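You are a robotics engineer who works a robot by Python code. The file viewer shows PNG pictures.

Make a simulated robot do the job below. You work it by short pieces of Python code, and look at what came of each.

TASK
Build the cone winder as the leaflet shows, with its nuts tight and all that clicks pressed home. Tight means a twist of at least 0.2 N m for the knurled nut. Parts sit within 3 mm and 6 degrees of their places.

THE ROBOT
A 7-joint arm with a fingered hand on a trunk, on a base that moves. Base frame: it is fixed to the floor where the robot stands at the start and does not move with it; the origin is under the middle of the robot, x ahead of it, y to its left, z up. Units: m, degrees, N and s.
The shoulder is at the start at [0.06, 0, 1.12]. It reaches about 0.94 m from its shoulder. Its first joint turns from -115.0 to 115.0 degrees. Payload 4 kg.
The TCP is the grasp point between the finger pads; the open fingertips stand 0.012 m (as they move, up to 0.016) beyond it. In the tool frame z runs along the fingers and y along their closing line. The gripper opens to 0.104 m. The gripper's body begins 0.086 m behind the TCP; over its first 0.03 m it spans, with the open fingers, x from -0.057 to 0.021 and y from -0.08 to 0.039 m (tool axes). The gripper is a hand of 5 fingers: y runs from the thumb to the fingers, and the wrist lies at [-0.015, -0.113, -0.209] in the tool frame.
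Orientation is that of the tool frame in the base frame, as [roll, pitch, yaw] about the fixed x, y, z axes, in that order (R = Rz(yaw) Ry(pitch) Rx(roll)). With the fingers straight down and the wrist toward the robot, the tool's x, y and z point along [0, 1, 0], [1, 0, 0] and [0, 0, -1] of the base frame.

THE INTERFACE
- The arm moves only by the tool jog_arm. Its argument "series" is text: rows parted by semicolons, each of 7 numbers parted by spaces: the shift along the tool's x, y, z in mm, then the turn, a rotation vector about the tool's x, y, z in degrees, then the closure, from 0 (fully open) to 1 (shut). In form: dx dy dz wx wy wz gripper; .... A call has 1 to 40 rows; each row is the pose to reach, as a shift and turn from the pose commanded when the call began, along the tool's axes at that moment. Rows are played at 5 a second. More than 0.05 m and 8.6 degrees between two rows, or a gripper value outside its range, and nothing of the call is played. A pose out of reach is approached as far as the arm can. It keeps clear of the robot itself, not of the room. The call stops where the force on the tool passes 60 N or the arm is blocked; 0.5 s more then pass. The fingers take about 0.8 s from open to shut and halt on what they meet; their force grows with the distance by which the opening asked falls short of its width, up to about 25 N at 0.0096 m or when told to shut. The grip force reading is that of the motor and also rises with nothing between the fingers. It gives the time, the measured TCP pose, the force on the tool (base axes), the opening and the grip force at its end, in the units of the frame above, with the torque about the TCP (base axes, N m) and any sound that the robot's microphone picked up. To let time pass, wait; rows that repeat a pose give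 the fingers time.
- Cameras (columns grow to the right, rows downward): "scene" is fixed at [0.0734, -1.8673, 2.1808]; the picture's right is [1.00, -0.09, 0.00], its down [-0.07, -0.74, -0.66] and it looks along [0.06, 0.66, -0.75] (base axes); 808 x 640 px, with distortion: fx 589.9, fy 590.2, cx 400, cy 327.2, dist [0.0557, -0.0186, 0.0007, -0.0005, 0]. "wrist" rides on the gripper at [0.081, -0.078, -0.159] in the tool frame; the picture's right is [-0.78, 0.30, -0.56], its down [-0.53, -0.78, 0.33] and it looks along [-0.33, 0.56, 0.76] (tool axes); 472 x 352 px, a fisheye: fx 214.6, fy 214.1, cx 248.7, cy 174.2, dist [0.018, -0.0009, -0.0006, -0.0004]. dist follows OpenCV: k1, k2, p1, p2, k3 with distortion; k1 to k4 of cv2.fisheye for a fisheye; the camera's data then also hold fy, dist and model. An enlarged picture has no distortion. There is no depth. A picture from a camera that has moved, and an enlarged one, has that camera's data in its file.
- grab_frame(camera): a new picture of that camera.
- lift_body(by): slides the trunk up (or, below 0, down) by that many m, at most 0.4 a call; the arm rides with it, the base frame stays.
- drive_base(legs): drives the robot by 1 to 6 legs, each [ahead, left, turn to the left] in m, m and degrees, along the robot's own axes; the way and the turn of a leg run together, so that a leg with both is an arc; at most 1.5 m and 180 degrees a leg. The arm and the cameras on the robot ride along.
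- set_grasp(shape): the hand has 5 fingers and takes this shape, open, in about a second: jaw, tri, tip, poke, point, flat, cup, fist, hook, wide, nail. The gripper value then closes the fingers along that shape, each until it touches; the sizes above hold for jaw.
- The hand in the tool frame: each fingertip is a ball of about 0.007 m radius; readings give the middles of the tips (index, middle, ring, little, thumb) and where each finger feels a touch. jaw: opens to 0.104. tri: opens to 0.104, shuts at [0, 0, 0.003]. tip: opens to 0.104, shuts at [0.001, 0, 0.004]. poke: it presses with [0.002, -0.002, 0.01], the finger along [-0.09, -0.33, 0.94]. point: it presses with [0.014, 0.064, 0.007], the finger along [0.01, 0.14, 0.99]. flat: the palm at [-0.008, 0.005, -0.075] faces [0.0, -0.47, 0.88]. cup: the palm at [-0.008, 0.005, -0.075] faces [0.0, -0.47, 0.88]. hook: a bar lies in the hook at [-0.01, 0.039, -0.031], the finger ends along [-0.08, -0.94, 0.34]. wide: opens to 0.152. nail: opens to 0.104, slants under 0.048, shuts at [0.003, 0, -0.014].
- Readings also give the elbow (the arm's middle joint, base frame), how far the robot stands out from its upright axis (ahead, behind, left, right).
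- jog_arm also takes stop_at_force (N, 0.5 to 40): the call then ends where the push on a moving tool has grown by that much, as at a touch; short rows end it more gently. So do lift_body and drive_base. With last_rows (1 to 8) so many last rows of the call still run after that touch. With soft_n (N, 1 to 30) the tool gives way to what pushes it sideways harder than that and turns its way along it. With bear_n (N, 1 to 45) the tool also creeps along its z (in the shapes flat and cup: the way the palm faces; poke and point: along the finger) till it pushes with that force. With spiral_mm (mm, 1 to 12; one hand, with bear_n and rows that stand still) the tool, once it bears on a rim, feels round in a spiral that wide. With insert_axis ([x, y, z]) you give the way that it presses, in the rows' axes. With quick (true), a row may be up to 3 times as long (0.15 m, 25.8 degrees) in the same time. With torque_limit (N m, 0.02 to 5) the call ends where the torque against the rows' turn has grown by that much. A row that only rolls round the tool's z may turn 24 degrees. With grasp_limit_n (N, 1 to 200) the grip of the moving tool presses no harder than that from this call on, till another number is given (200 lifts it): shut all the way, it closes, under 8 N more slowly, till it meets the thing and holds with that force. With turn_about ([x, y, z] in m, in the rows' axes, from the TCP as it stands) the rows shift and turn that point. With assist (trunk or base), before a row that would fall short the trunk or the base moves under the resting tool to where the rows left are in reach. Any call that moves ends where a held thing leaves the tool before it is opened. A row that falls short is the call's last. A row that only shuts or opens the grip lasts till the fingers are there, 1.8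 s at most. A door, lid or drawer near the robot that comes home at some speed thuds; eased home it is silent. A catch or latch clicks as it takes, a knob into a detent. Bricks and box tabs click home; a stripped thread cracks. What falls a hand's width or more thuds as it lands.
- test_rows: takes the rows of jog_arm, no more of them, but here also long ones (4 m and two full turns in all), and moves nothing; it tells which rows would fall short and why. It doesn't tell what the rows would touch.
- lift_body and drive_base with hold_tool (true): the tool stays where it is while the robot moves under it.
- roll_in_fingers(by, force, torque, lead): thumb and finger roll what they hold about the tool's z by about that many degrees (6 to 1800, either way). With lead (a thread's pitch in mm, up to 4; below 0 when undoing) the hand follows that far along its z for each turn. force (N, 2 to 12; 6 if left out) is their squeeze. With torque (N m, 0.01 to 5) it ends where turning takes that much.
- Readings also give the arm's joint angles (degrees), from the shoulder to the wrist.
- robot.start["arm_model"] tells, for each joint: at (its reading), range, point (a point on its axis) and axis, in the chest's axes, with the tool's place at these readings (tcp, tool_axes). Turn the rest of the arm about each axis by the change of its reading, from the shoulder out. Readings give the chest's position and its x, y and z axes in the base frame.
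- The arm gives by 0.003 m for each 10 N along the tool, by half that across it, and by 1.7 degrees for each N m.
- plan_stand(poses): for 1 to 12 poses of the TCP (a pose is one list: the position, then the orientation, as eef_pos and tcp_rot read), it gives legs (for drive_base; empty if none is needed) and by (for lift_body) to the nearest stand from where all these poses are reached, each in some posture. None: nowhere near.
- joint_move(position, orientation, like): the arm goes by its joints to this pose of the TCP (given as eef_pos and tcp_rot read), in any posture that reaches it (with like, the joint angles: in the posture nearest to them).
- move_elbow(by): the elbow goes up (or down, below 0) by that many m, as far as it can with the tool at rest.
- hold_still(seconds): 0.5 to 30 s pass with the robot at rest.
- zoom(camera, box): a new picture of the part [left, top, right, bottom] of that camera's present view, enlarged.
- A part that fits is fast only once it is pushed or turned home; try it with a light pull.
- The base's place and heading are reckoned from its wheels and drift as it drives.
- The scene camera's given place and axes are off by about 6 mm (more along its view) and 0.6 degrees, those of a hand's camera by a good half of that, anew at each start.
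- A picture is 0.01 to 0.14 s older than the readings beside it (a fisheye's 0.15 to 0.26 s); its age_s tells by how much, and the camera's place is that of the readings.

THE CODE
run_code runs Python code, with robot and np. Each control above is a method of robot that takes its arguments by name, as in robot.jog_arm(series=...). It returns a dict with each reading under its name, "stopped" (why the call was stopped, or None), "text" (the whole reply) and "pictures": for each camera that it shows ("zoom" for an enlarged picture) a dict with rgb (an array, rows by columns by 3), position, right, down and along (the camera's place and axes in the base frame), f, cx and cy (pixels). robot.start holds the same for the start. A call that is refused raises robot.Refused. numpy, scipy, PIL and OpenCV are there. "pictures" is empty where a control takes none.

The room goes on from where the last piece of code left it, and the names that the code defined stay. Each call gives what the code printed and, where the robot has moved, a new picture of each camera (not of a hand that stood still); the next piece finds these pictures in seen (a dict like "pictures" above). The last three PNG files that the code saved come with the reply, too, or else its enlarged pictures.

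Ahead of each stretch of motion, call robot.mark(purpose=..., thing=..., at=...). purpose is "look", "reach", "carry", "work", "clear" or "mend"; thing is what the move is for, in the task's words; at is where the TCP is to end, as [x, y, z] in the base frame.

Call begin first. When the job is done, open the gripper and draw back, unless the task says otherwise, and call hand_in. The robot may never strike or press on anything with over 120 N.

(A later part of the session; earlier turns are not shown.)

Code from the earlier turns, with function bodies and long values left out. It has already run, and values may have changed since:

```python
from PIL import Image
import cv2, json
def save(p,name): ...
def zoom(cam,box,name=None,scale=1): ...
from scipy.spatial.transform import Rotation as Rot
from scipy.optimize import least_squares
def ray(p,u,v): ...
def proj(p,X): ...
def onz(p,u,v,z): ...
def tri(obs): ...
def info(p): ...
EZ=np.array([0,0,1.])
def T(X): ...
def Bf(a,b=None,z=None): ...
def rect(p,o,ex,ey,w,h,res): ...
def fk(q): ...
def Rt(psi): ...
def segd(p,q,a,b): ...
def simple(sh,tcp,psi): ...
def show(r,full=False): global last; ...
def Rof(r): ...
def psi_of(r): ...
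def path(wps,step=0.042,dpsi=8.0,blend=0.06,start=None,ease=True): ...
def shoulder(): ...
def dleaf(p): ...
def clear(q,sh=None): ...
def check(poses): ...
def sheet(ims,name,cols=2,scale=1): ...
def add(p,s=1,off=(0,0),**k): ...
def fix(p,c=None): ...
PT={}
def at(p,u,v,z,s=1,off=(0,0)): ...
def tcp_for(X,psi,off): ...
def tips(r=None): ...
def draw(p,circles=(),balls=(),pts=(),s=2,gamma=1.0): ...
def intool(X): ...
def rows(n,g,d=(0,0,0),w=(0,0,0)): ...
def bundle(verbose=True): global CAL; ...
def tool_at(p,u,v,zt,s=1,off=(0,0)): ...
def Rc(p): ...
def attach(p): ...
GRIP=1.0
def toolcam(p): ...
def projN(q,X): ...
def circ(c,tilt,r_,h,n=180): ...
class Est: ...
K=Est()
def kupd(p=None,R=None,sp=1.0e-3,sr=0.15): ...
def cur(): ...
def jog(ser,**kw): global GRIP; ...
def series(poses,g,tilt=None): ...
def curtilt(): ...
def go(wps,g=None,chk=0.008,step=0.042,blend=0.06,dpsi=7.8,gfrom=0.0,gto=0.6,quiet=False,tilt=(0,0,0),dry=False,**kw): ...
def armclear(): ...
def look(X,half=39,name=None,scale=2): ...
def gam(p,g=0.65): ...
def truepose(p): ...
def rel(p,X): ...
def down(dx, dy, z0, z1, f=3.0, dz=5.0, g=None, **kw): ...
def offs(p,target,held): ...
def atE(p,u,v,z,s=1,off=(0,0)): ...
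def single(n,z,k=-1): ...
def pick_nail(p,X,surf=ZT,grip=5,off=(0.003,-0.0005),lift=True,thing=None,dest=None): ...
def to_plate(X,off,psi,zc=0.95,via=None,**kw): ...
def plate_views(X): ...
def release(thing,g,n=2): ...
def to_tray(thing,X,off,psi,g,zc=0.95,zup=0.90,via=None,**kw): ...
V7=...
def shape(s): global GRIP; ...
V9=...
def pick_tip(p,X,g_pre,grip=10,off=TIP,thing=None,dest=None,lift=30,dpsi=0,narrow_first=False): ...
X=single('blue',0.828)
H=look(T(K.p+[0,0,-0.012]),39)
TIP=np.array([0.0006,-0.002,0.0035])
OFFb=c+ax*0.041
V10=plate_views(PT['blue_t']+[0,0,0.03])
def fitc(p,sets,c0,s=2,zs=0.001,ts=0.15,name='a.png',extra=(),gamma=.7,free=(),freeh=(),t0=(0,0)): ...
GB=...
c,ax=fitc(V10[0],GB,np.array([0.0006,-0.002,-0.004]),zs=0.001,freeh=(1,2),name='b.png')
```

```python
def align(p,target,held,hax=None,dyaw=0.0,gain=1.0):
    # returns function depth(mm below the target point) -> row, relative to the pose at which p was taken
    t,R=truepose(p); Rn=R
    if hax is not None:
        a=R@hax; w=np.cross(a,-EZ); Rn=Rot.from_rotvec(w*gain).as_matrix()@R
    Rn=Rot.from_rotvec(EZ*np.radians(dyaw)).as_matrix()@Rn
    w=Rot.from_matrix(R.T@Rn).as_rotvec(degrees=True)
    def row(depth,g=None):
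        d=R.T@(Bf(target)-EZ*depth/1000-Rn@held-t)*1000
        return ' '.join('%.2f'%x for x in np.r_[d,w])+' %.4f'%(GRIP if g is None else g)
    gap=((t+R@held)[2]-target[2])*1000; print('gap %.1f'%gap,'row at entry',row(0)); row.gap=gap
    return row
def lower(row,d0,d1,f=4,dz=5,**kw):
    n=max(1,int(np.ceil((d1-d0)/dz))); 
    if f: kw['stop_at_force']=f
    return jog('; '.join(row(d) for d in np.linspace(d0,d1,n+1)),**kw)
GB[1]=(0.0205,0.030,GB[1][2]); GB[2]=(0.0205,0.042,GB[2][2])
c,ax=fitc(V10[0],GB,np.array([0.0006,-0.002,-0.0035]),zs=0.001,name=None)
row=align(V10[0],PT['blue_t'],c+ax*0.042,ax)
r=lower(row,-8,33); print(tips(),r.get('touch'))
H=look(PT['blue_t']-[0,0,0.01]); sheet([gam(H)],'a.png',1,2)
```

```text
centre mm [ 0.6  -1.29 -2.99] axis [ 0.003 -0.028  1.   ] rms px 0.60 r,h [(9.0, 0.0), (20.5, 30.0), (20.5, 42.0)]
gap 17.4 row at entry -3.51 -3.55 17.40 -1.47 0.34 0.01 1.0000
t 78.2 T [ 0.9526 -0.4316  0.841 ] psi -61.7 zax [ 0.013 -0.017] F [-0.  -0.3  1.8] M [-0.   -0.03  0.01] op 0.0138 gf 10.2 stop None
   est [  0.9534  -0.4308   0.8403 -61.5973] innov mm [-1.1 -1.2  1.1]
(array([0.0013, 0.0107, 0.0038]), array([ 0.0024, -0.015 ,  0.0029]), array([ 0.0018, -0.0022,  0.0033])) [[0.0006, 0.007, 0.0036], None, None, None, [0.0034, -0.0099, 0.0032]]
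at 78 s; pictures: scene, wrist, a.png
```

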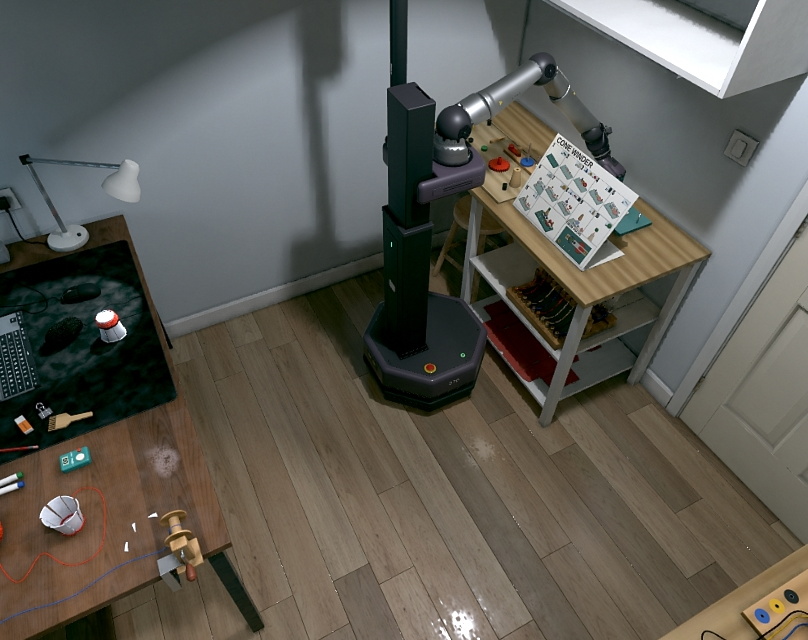

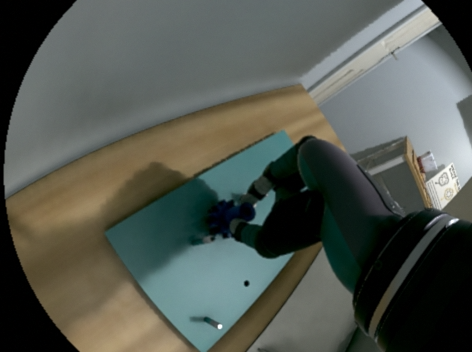

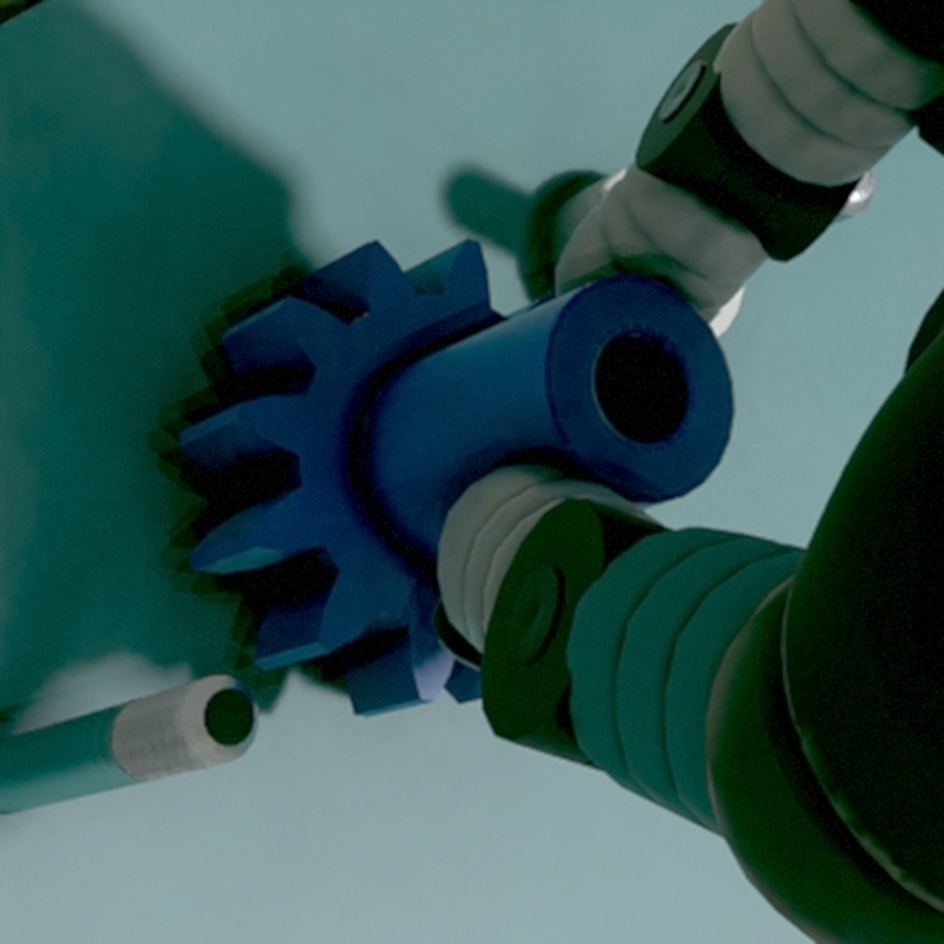

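```python
def phase(P,N):
    # P: table xy of tooth tips; fit circle, return centre, radius, tooth angle (deg, table frame)
    P=np.array(P)[:,:2]; s=least_squares(lambda x:np.hypot(*(P-x[:2]).T)-x[2],np.r_[P.mean(0),0.02]).x
    a=np.arctan2(*(P-s[:2]).T[::-1]); z=np.exp(1j*N*a); return s[:2],s[2],np.degrees(np.angle(z.mean()))/N,abs(z.mean())
def phase_c(P,c,N):
    P=np.array(P)[:,:2]-np.array(c)[:2]; z=np.exp(1j*N*np.arctan2(P[:,1],P[:,0])); return np.degrees(np.angle(z.mean()))/N,abs(z.mean()),np.hypot(*P.T).mean()
Pb=[at(H,u,v,0.8142,2) for u,v in [(472,241),(378,241),(290,297),(241,427),(243,554),(321,650),(426,699)]]; print(phase(Pb,12))
Py=[atE(V7[1],u,v,0.799,off=(472,0)) for u,v in [(775,62),(833,80),(880,115),(908,162),(916,221),(899,282),(862,336),(804,378),(733,396),(662,386),(600,347),(565,289),(563,218),(592,148),(645,96),(710,68)]]; print(phase(Py,16))
ab=phase(Pb,12)[2]; ay=phase(Py,16)[2]
fb=((ab+90)/30)%1; fy=(0.5-fb)%1; need=90+fy*22.5; print('blue',ab,'yellow now',ay,'yellow wanted',need%22.5)
print('turns that mesh',[round((need-ay)%22.5-22.5*k,1) for k in range(2,6)])
release('blue gear',0.69)
```

```text
(array([ 0.9561, -0.4288]), np.float64(0.020513826235893134), np.float64(14.279962476374992), np.float64(0.9016246762198085))
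(array([0.7507, 0.2601]), np.float64(0.026351308138794178), np.float64(1.7489836103054983), np.float64(0.994727171650227))
blue 14.279962476374992 yellow now 1.7489836103054983 yellow wanted 0.5400281427187537
turns that mesh [np.float64(-23.7), np.float64(-46.2), np.float64(-68.7), np.float64(-91.2)]
t 80.1 T [ 0.9537 -0.4291  0.8406] psi -61.7 zax [ 0.013 -0.017] F [ 0.  -0.8 -0.5] M [0.02 0.   0.03] op 0.0334 gf 0.0 stop None
   est [  0.9538  -0.4305   0.8403 -61.6839] innov mm [-0.1  1.9  0.4]
at 80 s; pictures: scene, wrist
```

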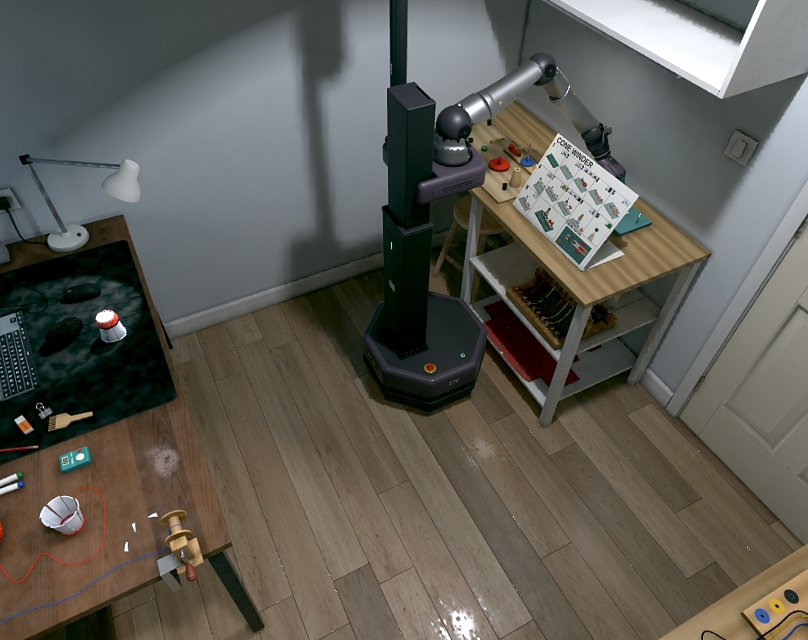

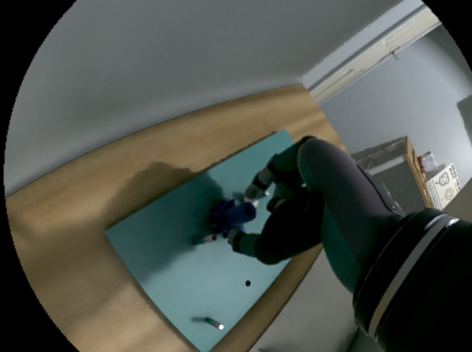

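```python
print(clear(tcp_for((0.9553,-0.4712,0.8215),-53.7,TIP)))
to_tray('yellow gear',(0.7506,0.2601,0.836),TIP,15,0.68,zup=0.905,zc=0.95)
V11=[look((0.7506,0.2601,0.80)),look((0.8155,0.328,0.80)),look((0.654,0.23,0.794)),look((0.663,0.343,0.797))]
sheet([gam(V11[0],.8)],'a.png',1,2); sheet([gam(p,.8) for p in V11[1:]],'b.png')
```

```text
[0.0346 0.0769 0.6951 0.1089 0.0981]
rows 22 min leaf/back/left/cup/reach [0.061 0.064 0.039 0.082 0.048] [ 0  0 21  4 21]
t 85.1 T [0.7545 0.2604 0.8371] psi 14.9 zax [-0.007 -0.   ] F [ 0.2  0.5 -0.3] M [ 0.04 -0.01 -0.04] op 0.0335 gf 0.0 stop None
   est [ 0.7541  0.2603  0.8377 14.9365] innov mm [ 1.8  0.3 -2.4]
   q [-56.3, 82.7, 2.3, 42.8, -48.6, 34.9, 77.2] elbow [ 0.499  -0.0277  1.2529] ideal [ 0.4952 -0.0214  1.2523] armclear 0.383
at 85 s; pictures: scene, wrist, a.png, b.png
```

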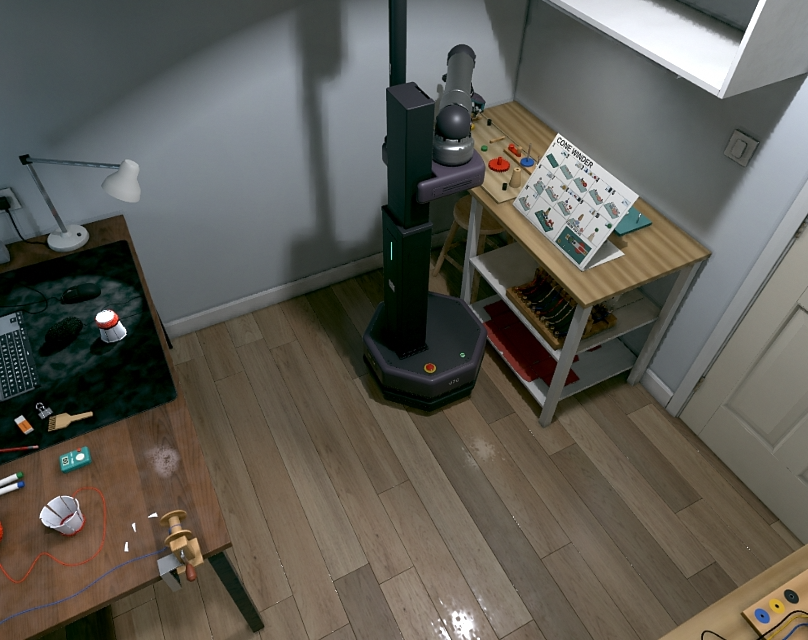

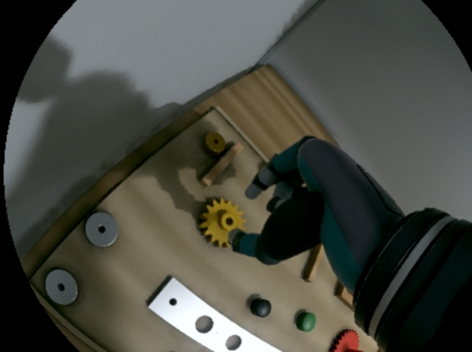

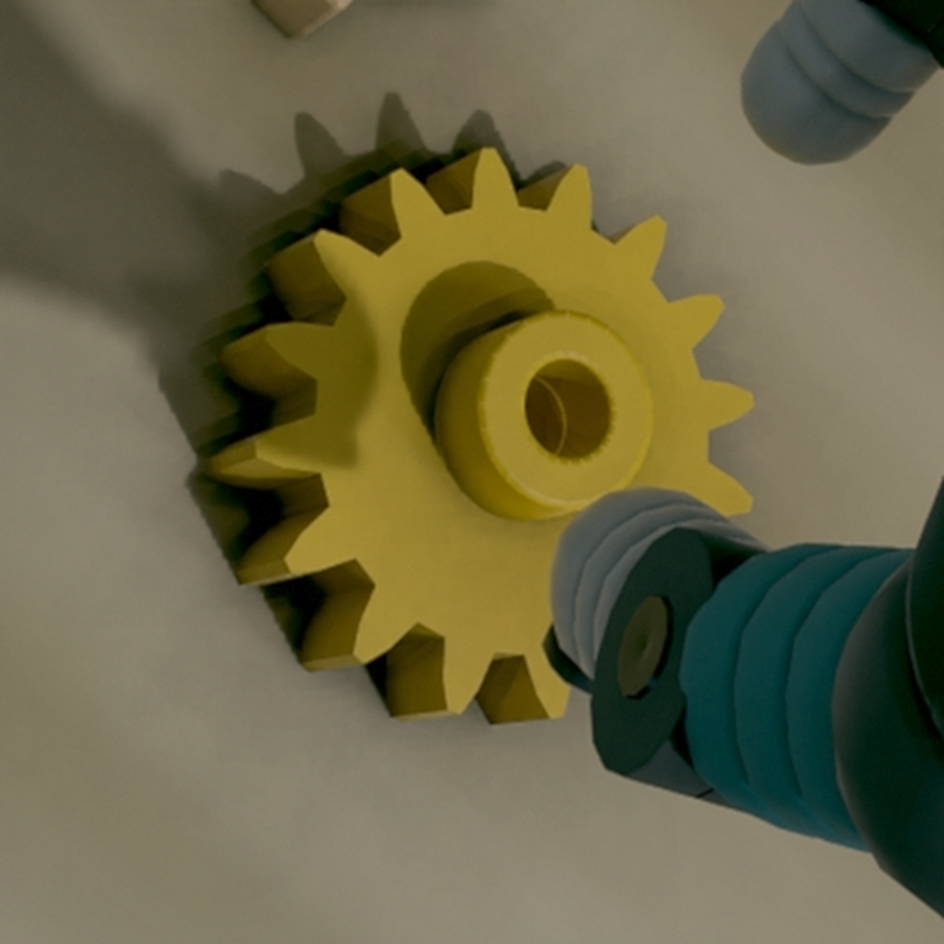

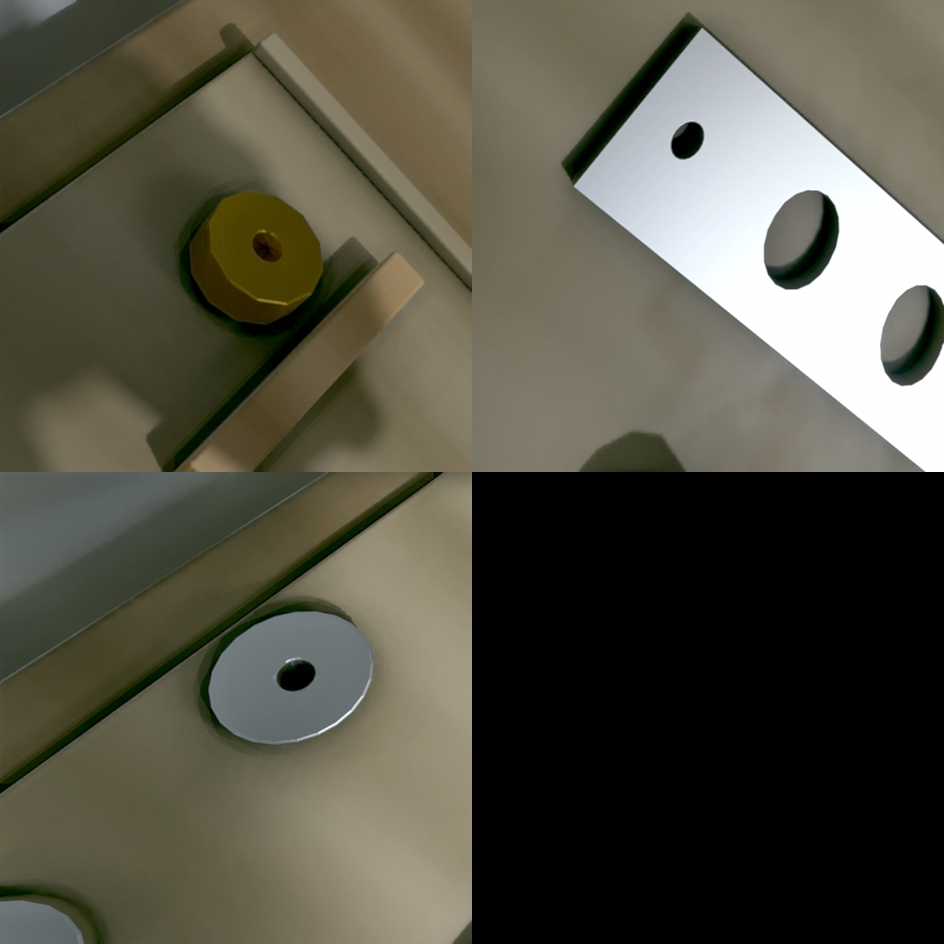

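```python
V11.append(look((0.599,0.338,0.797))); sheet([gam(V11[4],.8)],'b.png',1)
add(V11[0],2,yellow=(568,409)); add(V11[1],nut3=(266,245)); add(V11[2],off=(472,0),bh1=(687,140),bh2=(801,240),bc3=(573,186),bc4=(703,28)); add(V11[3],off=(0,472),disc2=(296,674))
bundle(['yellow','nut3','bh1','bh2','bc3'])
print(single('disc2',0.795))
def pick_flat(p,X,surf,tipz,off,grip=8,thing=None,dest=None,lift=22,bear=2.5,pre=2):
    dx,dy,gap=offs(p,(X[0],X[1],surf),np.array([off[0],off[1],tipz]))
    v=K.R.T@(-EZ); g=GRIP
    zs=[gap*0.45,gap-6,gap-pre] if gap>22 else [gap-6,gap-pre]
    jog('; '.join('%.2f %.2f %.2f 0 0 0 %.4f'%(dx+v[0]*z,dy+v[1]*z,v[2]*z,g) for z in zs))
    r=jog(rows(3,g)+'; '+rows(2,1.0),bear_n=bear,grasp_limit_n=grip); print('   ',tips(),r.get('touch'),r.get('mean force'))
    if lift:
        if thing: robot.mark(purpose='carry',thing=thing,at=Bf(dest).tolist())
        r=jog('0 0 %.1f 0 0 0 1; 0 0 %.1f 0 0 0 1; 0 0 %.1f 0 0 0 1'%(-lift*.27,-lift*.63,-lift)); print('   ',tips(),r.get('touch'))
    return r
r=pick_flat(V11[0],single('yellow',0.809),0.799,0.0108,TIP,grip=8,thing='yellow gear',dest=(0.955,-0.471,0.825))
H=look(T(K.p+[0,0,-0.012]),39); sheet([gam(H)],'a.png',1,2)
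```

```text
cal mm [ 0.6367 -1.7792 -0.7219] deg [ 0.0286  0.1428 -0.1506] sd [0.54 0.54 0.66] [0.1  0.13 0.08] rms mm 0.24 tool [1.03, 0.41, 0.43, 0.63] cost 53.6
  view [ 0.9525 -0.4327  0.8128] E mm [ 0.2 -0.5  0.1] deg [ 0.01  0.01 -0.04]
  view [0.7516 0.1322 0.8146] E mm [0.2 0.1 2. ] deg [-0.01  0.04  0.05]
  view [ 0.9558 -0.4746  0.8518] E mm [0.4 1.6 2. ] deg [ 0.14 -0.02 -0.09]
  view [0.8012 0.1943 0.8102] E mm [ 0.1  0.3 -0.4] deg [-0.03 -0.   -0.05]
  view [ 0.956  -0.5415  0.8488] E mm [ 0.  -1.3 -1. ] deg [-0.05  0.07  0.01]
  view [0.8248 0.0792 0.8654] E mm [ 0.3 -1.4 -0.3] deg [ 0.05 -0.08  0.04]
  view [ 0.9599 -0.4315  0.8902] E mm [ 0.3 -0.5 -0.5] deg [-0.08 -0.01 -0.04]
  view [0.7568 0.2604 0.8383] E mm [-0.6  0.1 -0.7] deg [-0.03  0.02  0.01]
  bc3 [0.6368 0.2677 0.7946] [0.7 0.6 1.1] [0.3 0.3]
  bh1 [0.6545 0.252  0.794 ] [0.6 0.5 1. ] [0.1 0.4 0.3]
  bh2 [0.6532 0.2124 0.7944] [0.6 0.5 1. ] [0.  0.1 0.1]
  nut3 [0.8153 0.3284 0.8015] [0.9 0.9 1.2] [0. 0. 0.]
  yellow [0.7509 0.2601 0.8091] [0.6 0.6 0.8] [0.1 0.  0.1 0.1]
[0.6615 0.3435 0.795 ]
shift tool mm [ 0.31 -3.15] gap 27.8
t 86.2 T [0.7505 0.2622 0.811 ] psi 14.9 zax [-0.007 -0.   ] F [ 0.3 -0.2  0. ] M [-0.03  0.01 -0.01] op 0.0336 gf 0.1 stop None
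   est [ 0.7516  0.2606  0.8118 14.8328] innov mm [-1.6  2.3 -1.2]
t 88.0 T [0.7504 0.2623 0.8109] psi 14.9 zax [-0.008  0.002] F [-1.4 -0.8  3.8] M [-0.02  0.05  0.01] op 0.0214 gf 0.7 stop None
   est [ 0.7511  0.2613  0.8109 14.8884] innov mm [-1.2  1.7 -0.9]
    (array([-0.0001,  0.0245,  0.0034]), array([-0.0005, -0.0129,  0.0024]), array([-0.0003,  0.0058,  0.0029])) [[-0.0008, 0.0259, 0.0119], None, None, None, [0.0031, -0.0157, 0.0103]] [-0.24, -0.34, 2.5]
t 89.3 T [0.752  0.2621 0.8322] psi 14.9 zax [-0.007 -0.   ] F [-0.3 -0.1  0.8] M [-0.01  0.02  0.03] op 0.0076 gf 0.1 stop None
   est [ 0.7515  0.2615  0.8325 14.8944] innov mm [ 0.7  0.9 -0.7]
    (array([0.0009, 0.0123, 0.0039]), array([ 0.    , -0.0065,  0.0027]), array([0.0004, 0.0029, 0.0033])) None
at 89 s; pictures: scene, wrist, b.png, a.png
```

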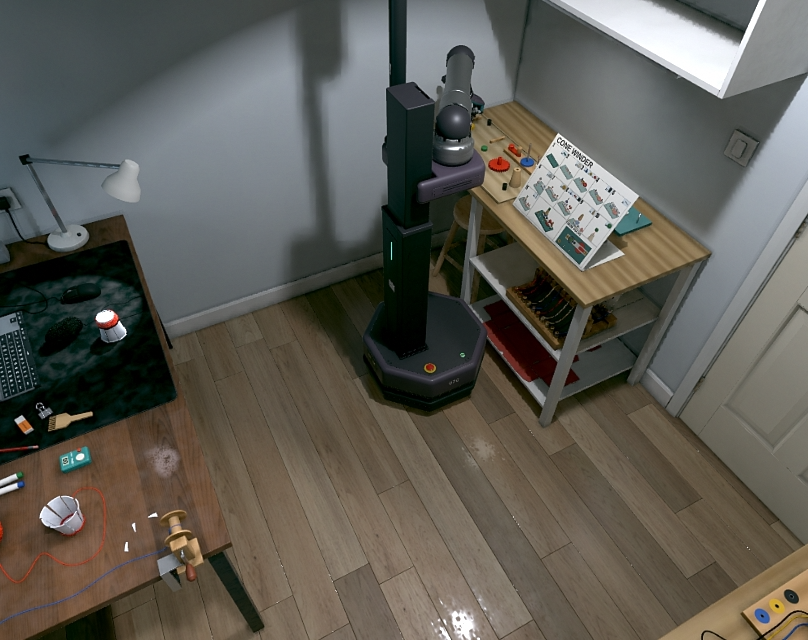

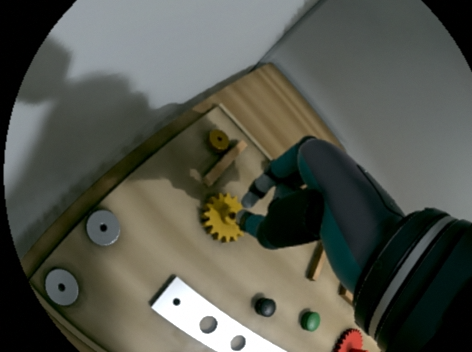

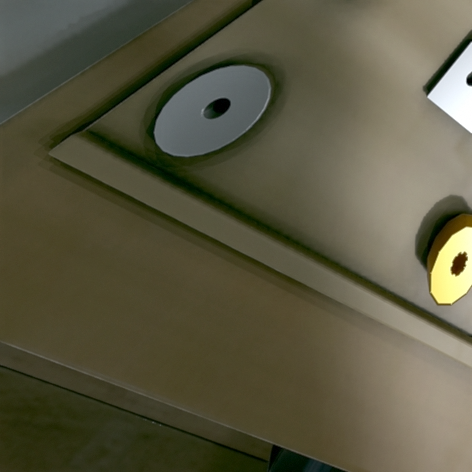

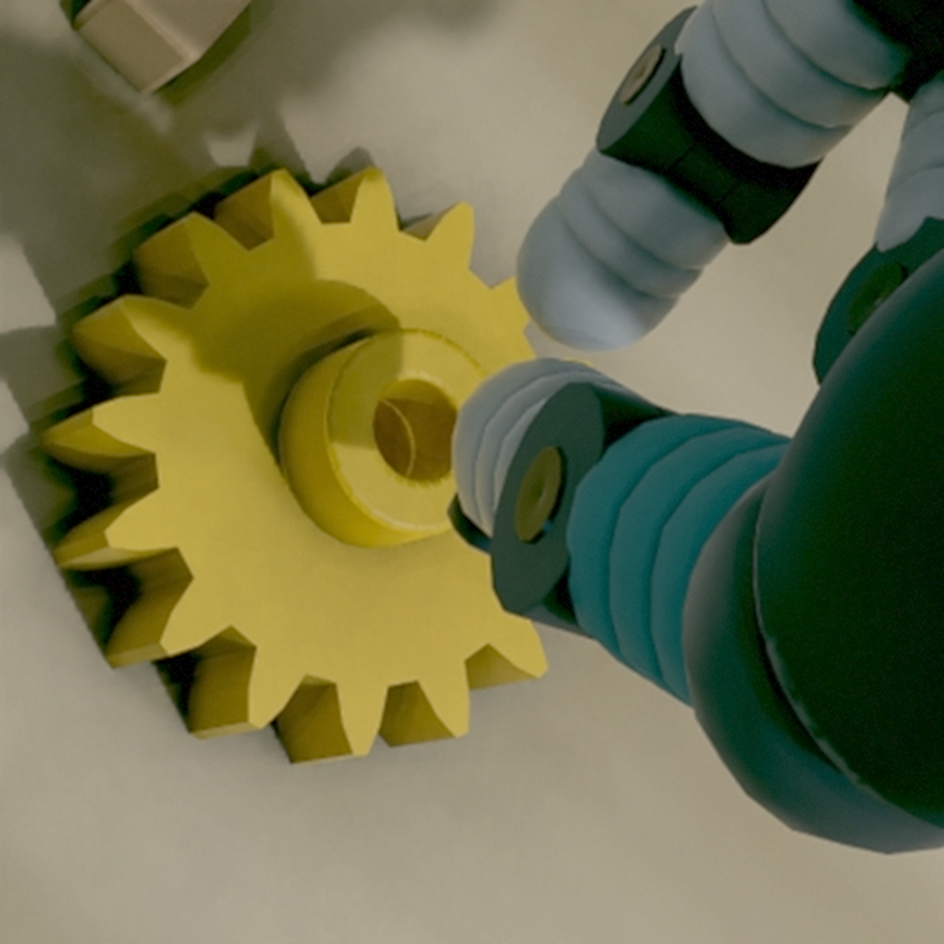

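```python
add(V11[4],disc1=(216,108))
Xt=tool_at(H,415,430,0.0108+0.0215-0.010,2); print(Xt*1000, T(H['tcp']+H['R']@Xt), single('disc1',0.795))
robot.mark(purpose='mend',thing='yellow gear',at=(K.p-[0,0,0.02]).tolist())
dx,dy=(Xt[:2]-[0.0004,-0.0005])*1000
r=jog('; '.join('%.2f %.2f %.2f 0 0 0 0.72'%(dx,dy,z) for z in (2,6,14,20.3))); print(tips(),r.get('touch'),r['contact_force'])
if not r.get('touch'):
    r=jog(rows(2,1.0),grasp_limit_n=9); print(tips(),r.get('touch'))
H=look(T(K.p+[0,0,-0.012]),39); sheet([gam(H)],'a.png',1,2)
```

```text
[ 3.2074 -0.5375 22.3   ] [0.7521 0.265  0.8105] [0.5961 0.3364 0.795 ]
t 90.8 T [0.7521 0.2634 0.8118] psi 14.7 zax [-0.003 -0.001] F [ 0.1 -0.2  2.1] M [ 0.05 -0.03 -0.03] op 0.0266 gf 0.1 stop None
   est [ 0.7513  0.2641  0.8122 14.7582] innov mm [ 1.  -0.9 -0.5]
(array([-0.0004,  0.0209,  0.0039]), array([-0.0001, -0.0231,  0.0034]), array([-0.0003, -0.0011,  0.0036])) [[-0.0007, 0.0219, 0.0117], None, None, None, None] [0.2, -0.1, 2.1]
at 91 s; pictures: scene, wrist, a.png
```

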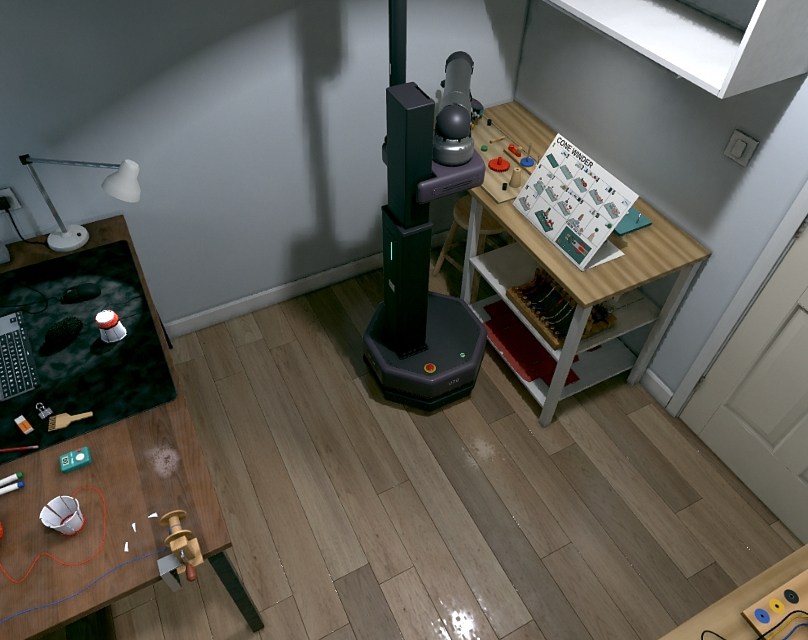

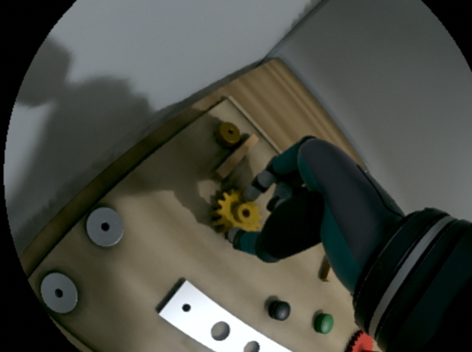

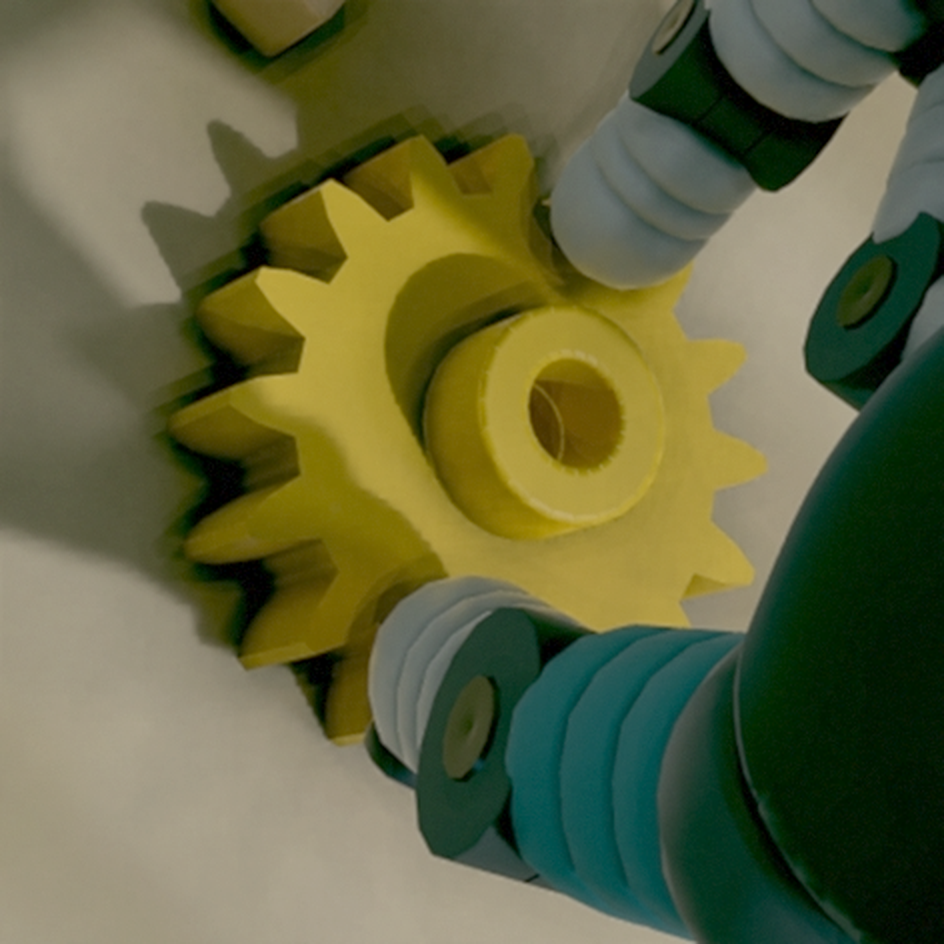

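```python
r=jog('0 0 -1.3 0 0 0 0.72; 0 0 -1.3 0 0 0 1; 0 0 -1.3 0 0 0 1; 0 0 -1.3 0 0 0 1',grasp_limit_n=8); print(tips(),r.get('touch'))
def held(r,lo,hi):
    t=r.get('touch'); return bool(t) and t[0] is not None and t[4] is not None and lo<r['opening']<hi and r['gripper_force']>2
if held(r,0.011,0.018):
    robot.mark(purpose='carry',thing='yellow gear',at=Bf(0.955,-0.471,0.825).tolist())
    r=jog('0 0 -6 0 0 0 1; 0 0 -14 0 0 0 1; 0 0 -24 0 0 0 1'); print(tips(),r.get('touch'))
H=look(T(K.p+[0,0,-0.012]),39); sheet([gam(H)],'a.png',1,2)
```

```text
t 92.4 T [0.7501 0.2633 0.8129] psi 14.7 zax [-0.003 -0.001] F [-1.1  0.8  0.7] M [0.   0.01 0.01] op 0.0157 gf 7.6 stop None
   est [ 0.7514  0.264   0.8133 14.7526] innov mm [-1.6 -0.8 -0.4]
(array([0.0015, 0.0141, 0.0033]), array([-0.0008, -0.012 ,  0.0031]), array([0.0003, 0.001 , 0.0032])) [[-0.0003, 0.0092, 0.0042], None, None, None, [-0.0005, -0.0072, 0.0042]]
t 93.6 T [0.7501 0.2648 0.8249] psi 14.7 zax [-0.007 -0.002] F [ 0.7  0.2 -0.9] M [-0.01  0.04  0.  ] op 0.0028 gf 0.1 stop stopped in row 3: the held thing left the tool; the commanded pose is now the measured one
   est [ 0.7501  0.2648  0.8249 14.7   ] innov mm [ -1.4   0.8 -12.4]
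(array([0.001 , 0.0102, 0.0032]), array([ 0.0005, -0.0082,  0.0031]), array([0.0008, 0.001 , 0.0032])) None
at 94 s; pictures: scene, wrist, a.png
```

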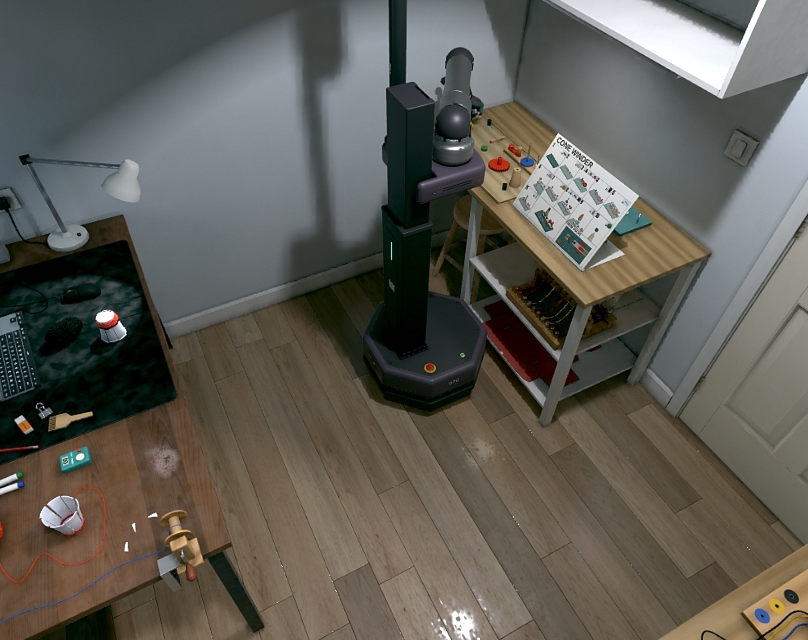

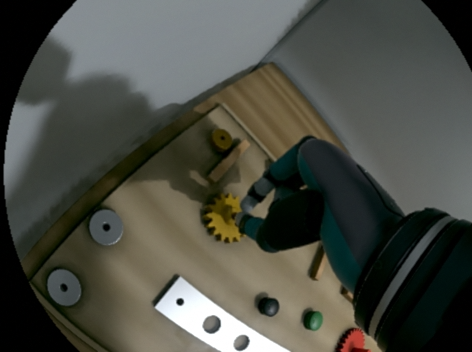

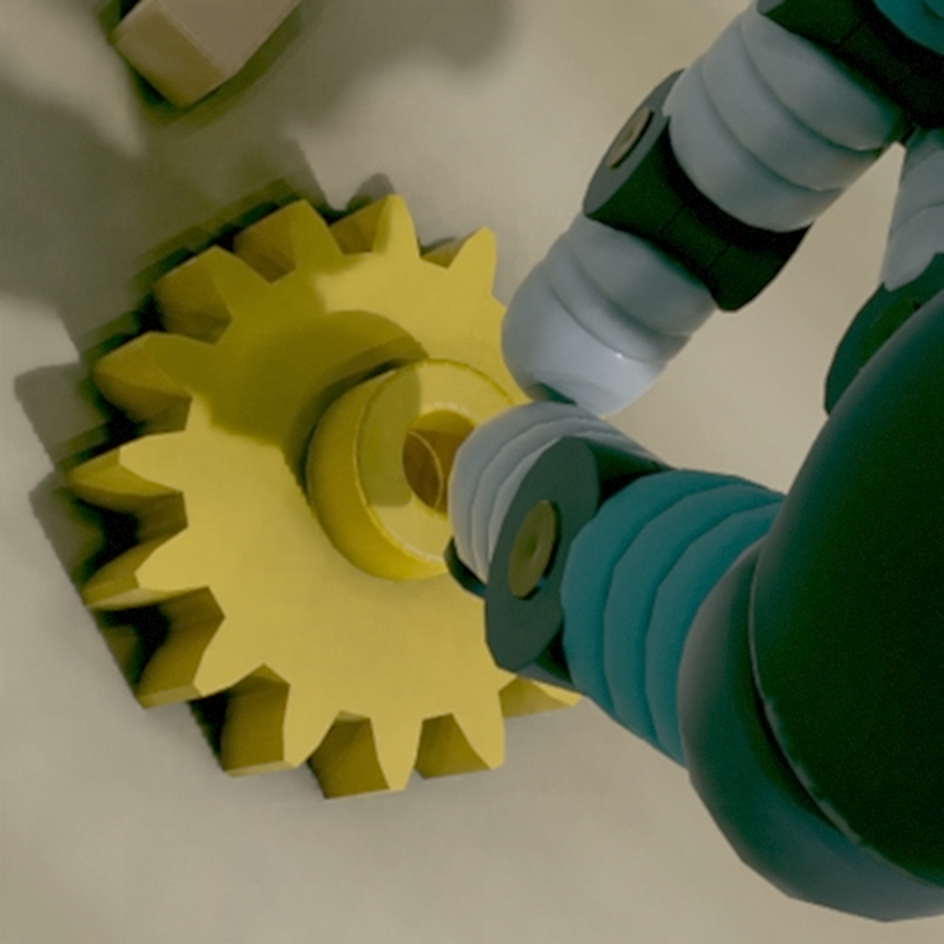

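```python
TY=[(393,195),(487,229),(305,202),(220,248),(153,333),(120,456),(138,577),(198,692),(293,765),(399,790),(497,767)]
c,ax=fitc(H,[(0.0264,0,TY),(0.0264,0.012,[(233,240),(153,288),(93,370),(68,478),(84,600),(141,703),(228,775),(330,798)]),(0.009,-0.009,[(430,360),(385,380),(358,440),(365,505),(400,548),(440,565),(490,378)])],np.array([0,0,0.0245]),zs=0.001,ts=0.002,freeh=(1,2),name='a.png')
Pt=np.array([tool_at(H,u,v,c[2],2) for u,v in TY]); Pw=np.array([T(H['tcp']+H['R']@p) for p in Pt]); print(phase(Pw,16),cur())
print('bar',at(H,180,105,0.787,2),at(H,240,68,0.787,2))
```

```text
centre mm [ 0.49 -0.05 30.19] axis [-0.  0.  1.] rms px 0.59 r,h [(26.4, 0.0), (26.4, 11.68), (9.0, -8.89)]
(array([0.7504, 0.2648]), np.float64(0.026417470765094528), np.float64(-7.182725959861556), np.float64(0.9683938846324943)) [ 0.7504  0.2646  0.825  14.7628]
bar [0.7662 0.301  0.787 ] [0.7736 0.2992 0.787 ]
at 94 s; pictures: a.png
```

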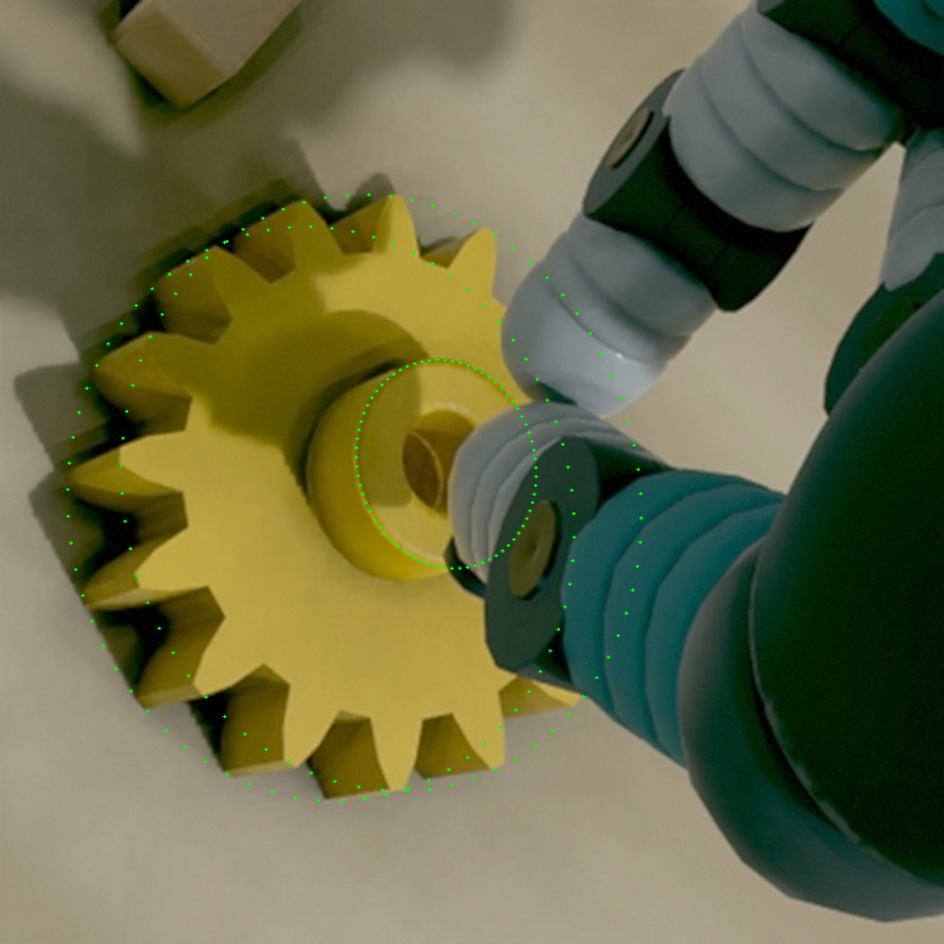

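```python
T11=[(487,148),(580,166),(662,218),(722,298),(752,400),(751,508),(402,169),(320,232),(268,331),(256,447),(288,568),(361,661),(456,713),(557,718)]
print(phase([atE(V11[0],u,v,0.799,2) for u,v in T11],16))
print(phase([atE(V7[1],u,v,0.799,off=(472,0)) for u,v in [(775,62),(833,80),(880,115),(908,162),(916,221),(899,282),(862,336),(804,378),(733,396),(662,386),(600,347),(565,289),(563,218),(592,148),(645,96),(710,68)]],16))
print(phase([at(H,u,v,0.799,2) for u,v in TY],16), T(H['tcp']))
V12=[H,look((0.8155,0.328,0.80)),look((0.654,0.23,0.794)),look((0.663,0.343,0.797))]
sheet([gam(p,.8) for p in V12],'b.png')
```

```text
(array([0.7515, 0.2597]), np.float64(0.026464842781286173), np.float64(1.6434441636478347), np.float64(0.9865185693651797))
(array([0.7511, 0.26  ]), np.float64(0.026364461026406896), np.float64(1.7022997235582444), np.float64(0.9947075601798084))
(array([0.7483, 0.266 ]), np.float64(0.02583125952117999), np.float64(-7.120796381993681), np.float64(0.965967349682729)) [0.7507 0.2644 0.8251]
at 94 s; pictures: b.png
```

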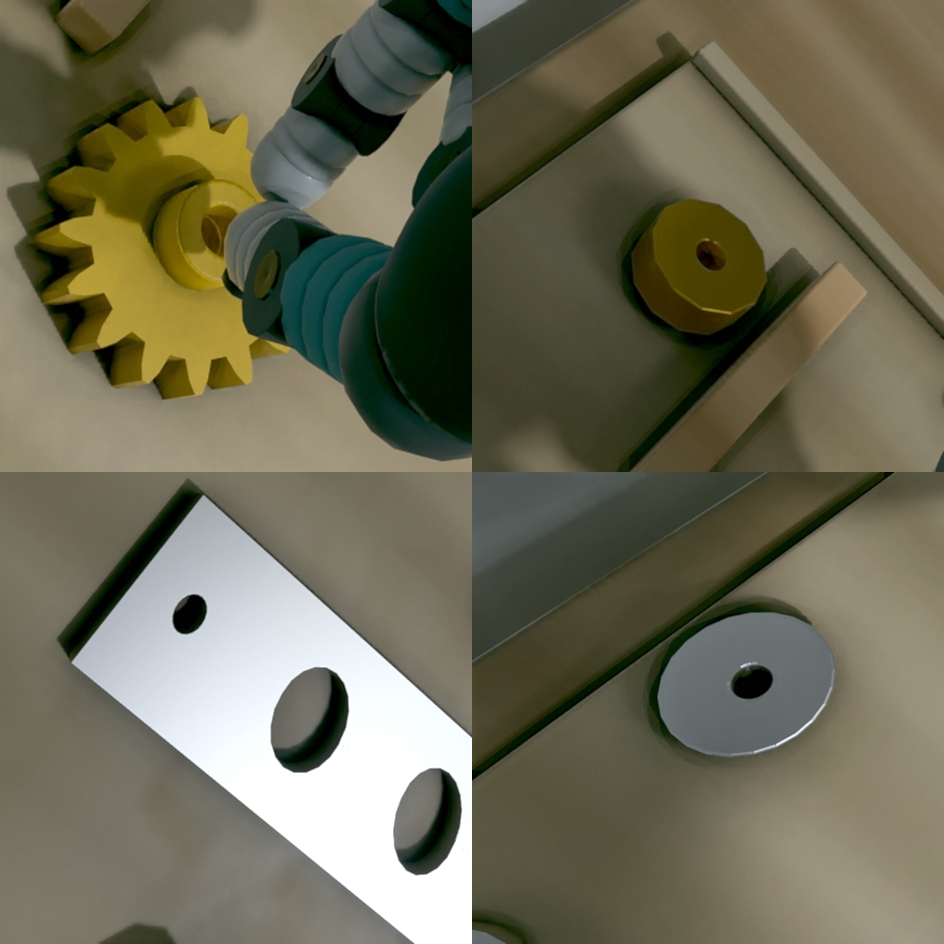

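```python
add(V12[1],off=(472,0),nut3=(711,254)); add(V12[2],off=(0,472),bh1=(190,613),bh2=(310,719),bc3=(71,661),bc4=(204,495),bh3=(428,821)); add(V12[3],off=(472,472),disc2=(752,680))
bundle(['nut3','disc2'])
print(phase([atE(H,u,v,0.799,2) for u,v in TY],16))
```

```text
cal mm [ 1.0157 -2.0603 -0.8696] deg [-0.0113  0.0329 -0.1695] sd [0.52 0.53 0.64] [0.1  0.13 0.08] rms mm 0.24 tool [0.94, 0.45, 0.45, 0.66] cost 67.5
  view [0.7516 0.1322 0.8146] E mm [0.  0.3 1.4] deg [-0.05  0.03  0.07]
  view [ 0.9558 -0.4746  0.8518] E mm [0.4 1.6 2. ] deg [ 0.14 -0.02 -0.1 ]
  view [0.8012 0.1943 0.8102] E mm [-0.1  0.5 -1. ] deg [-0.08 -0.01 -0.04]
  view [ 0.956  -0.5415  0.8488] E mm [ 0.1 -1.3 -0.9] deg [-0.05  0.07  0.  ]
  view [0.8248 0.0792 0.8654] E mm [ 0.2 -1.1 -0.7] deg [ 0.02 -0.15  0.05]
  view [ 0.9599 -0.4315  0.8902] E mm [ 0.4 -0.5 -0.6] deg [-0.08 -0.01 -0.05]
  view [0.7568 0.2604 0.8383] E mm [-0.9  0.5 -1.5] deg [-0.04  0.02 -0.02]
  view [0.7507 0.2644 0.8251] E mm [ 1.  -1.1  2.9] deg [-0.05  0.02  0.04]
  disc2 [0.6612 0.3449 0.7853] [ 0.7  1.7 14. ] [0. 0.]
  nut3 [0.8149 0.3287 0.8008] [0.8 0.8 1.1] [0.  0.1 0.1 0.2]
(array([0.7507, 0.2639]), np.float64(0.026282008698991343), np.float64(-7.0330786051737375), np.float64(0.9668592111973893))
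at 94 s; pictures: none, as the robot has not moved
```

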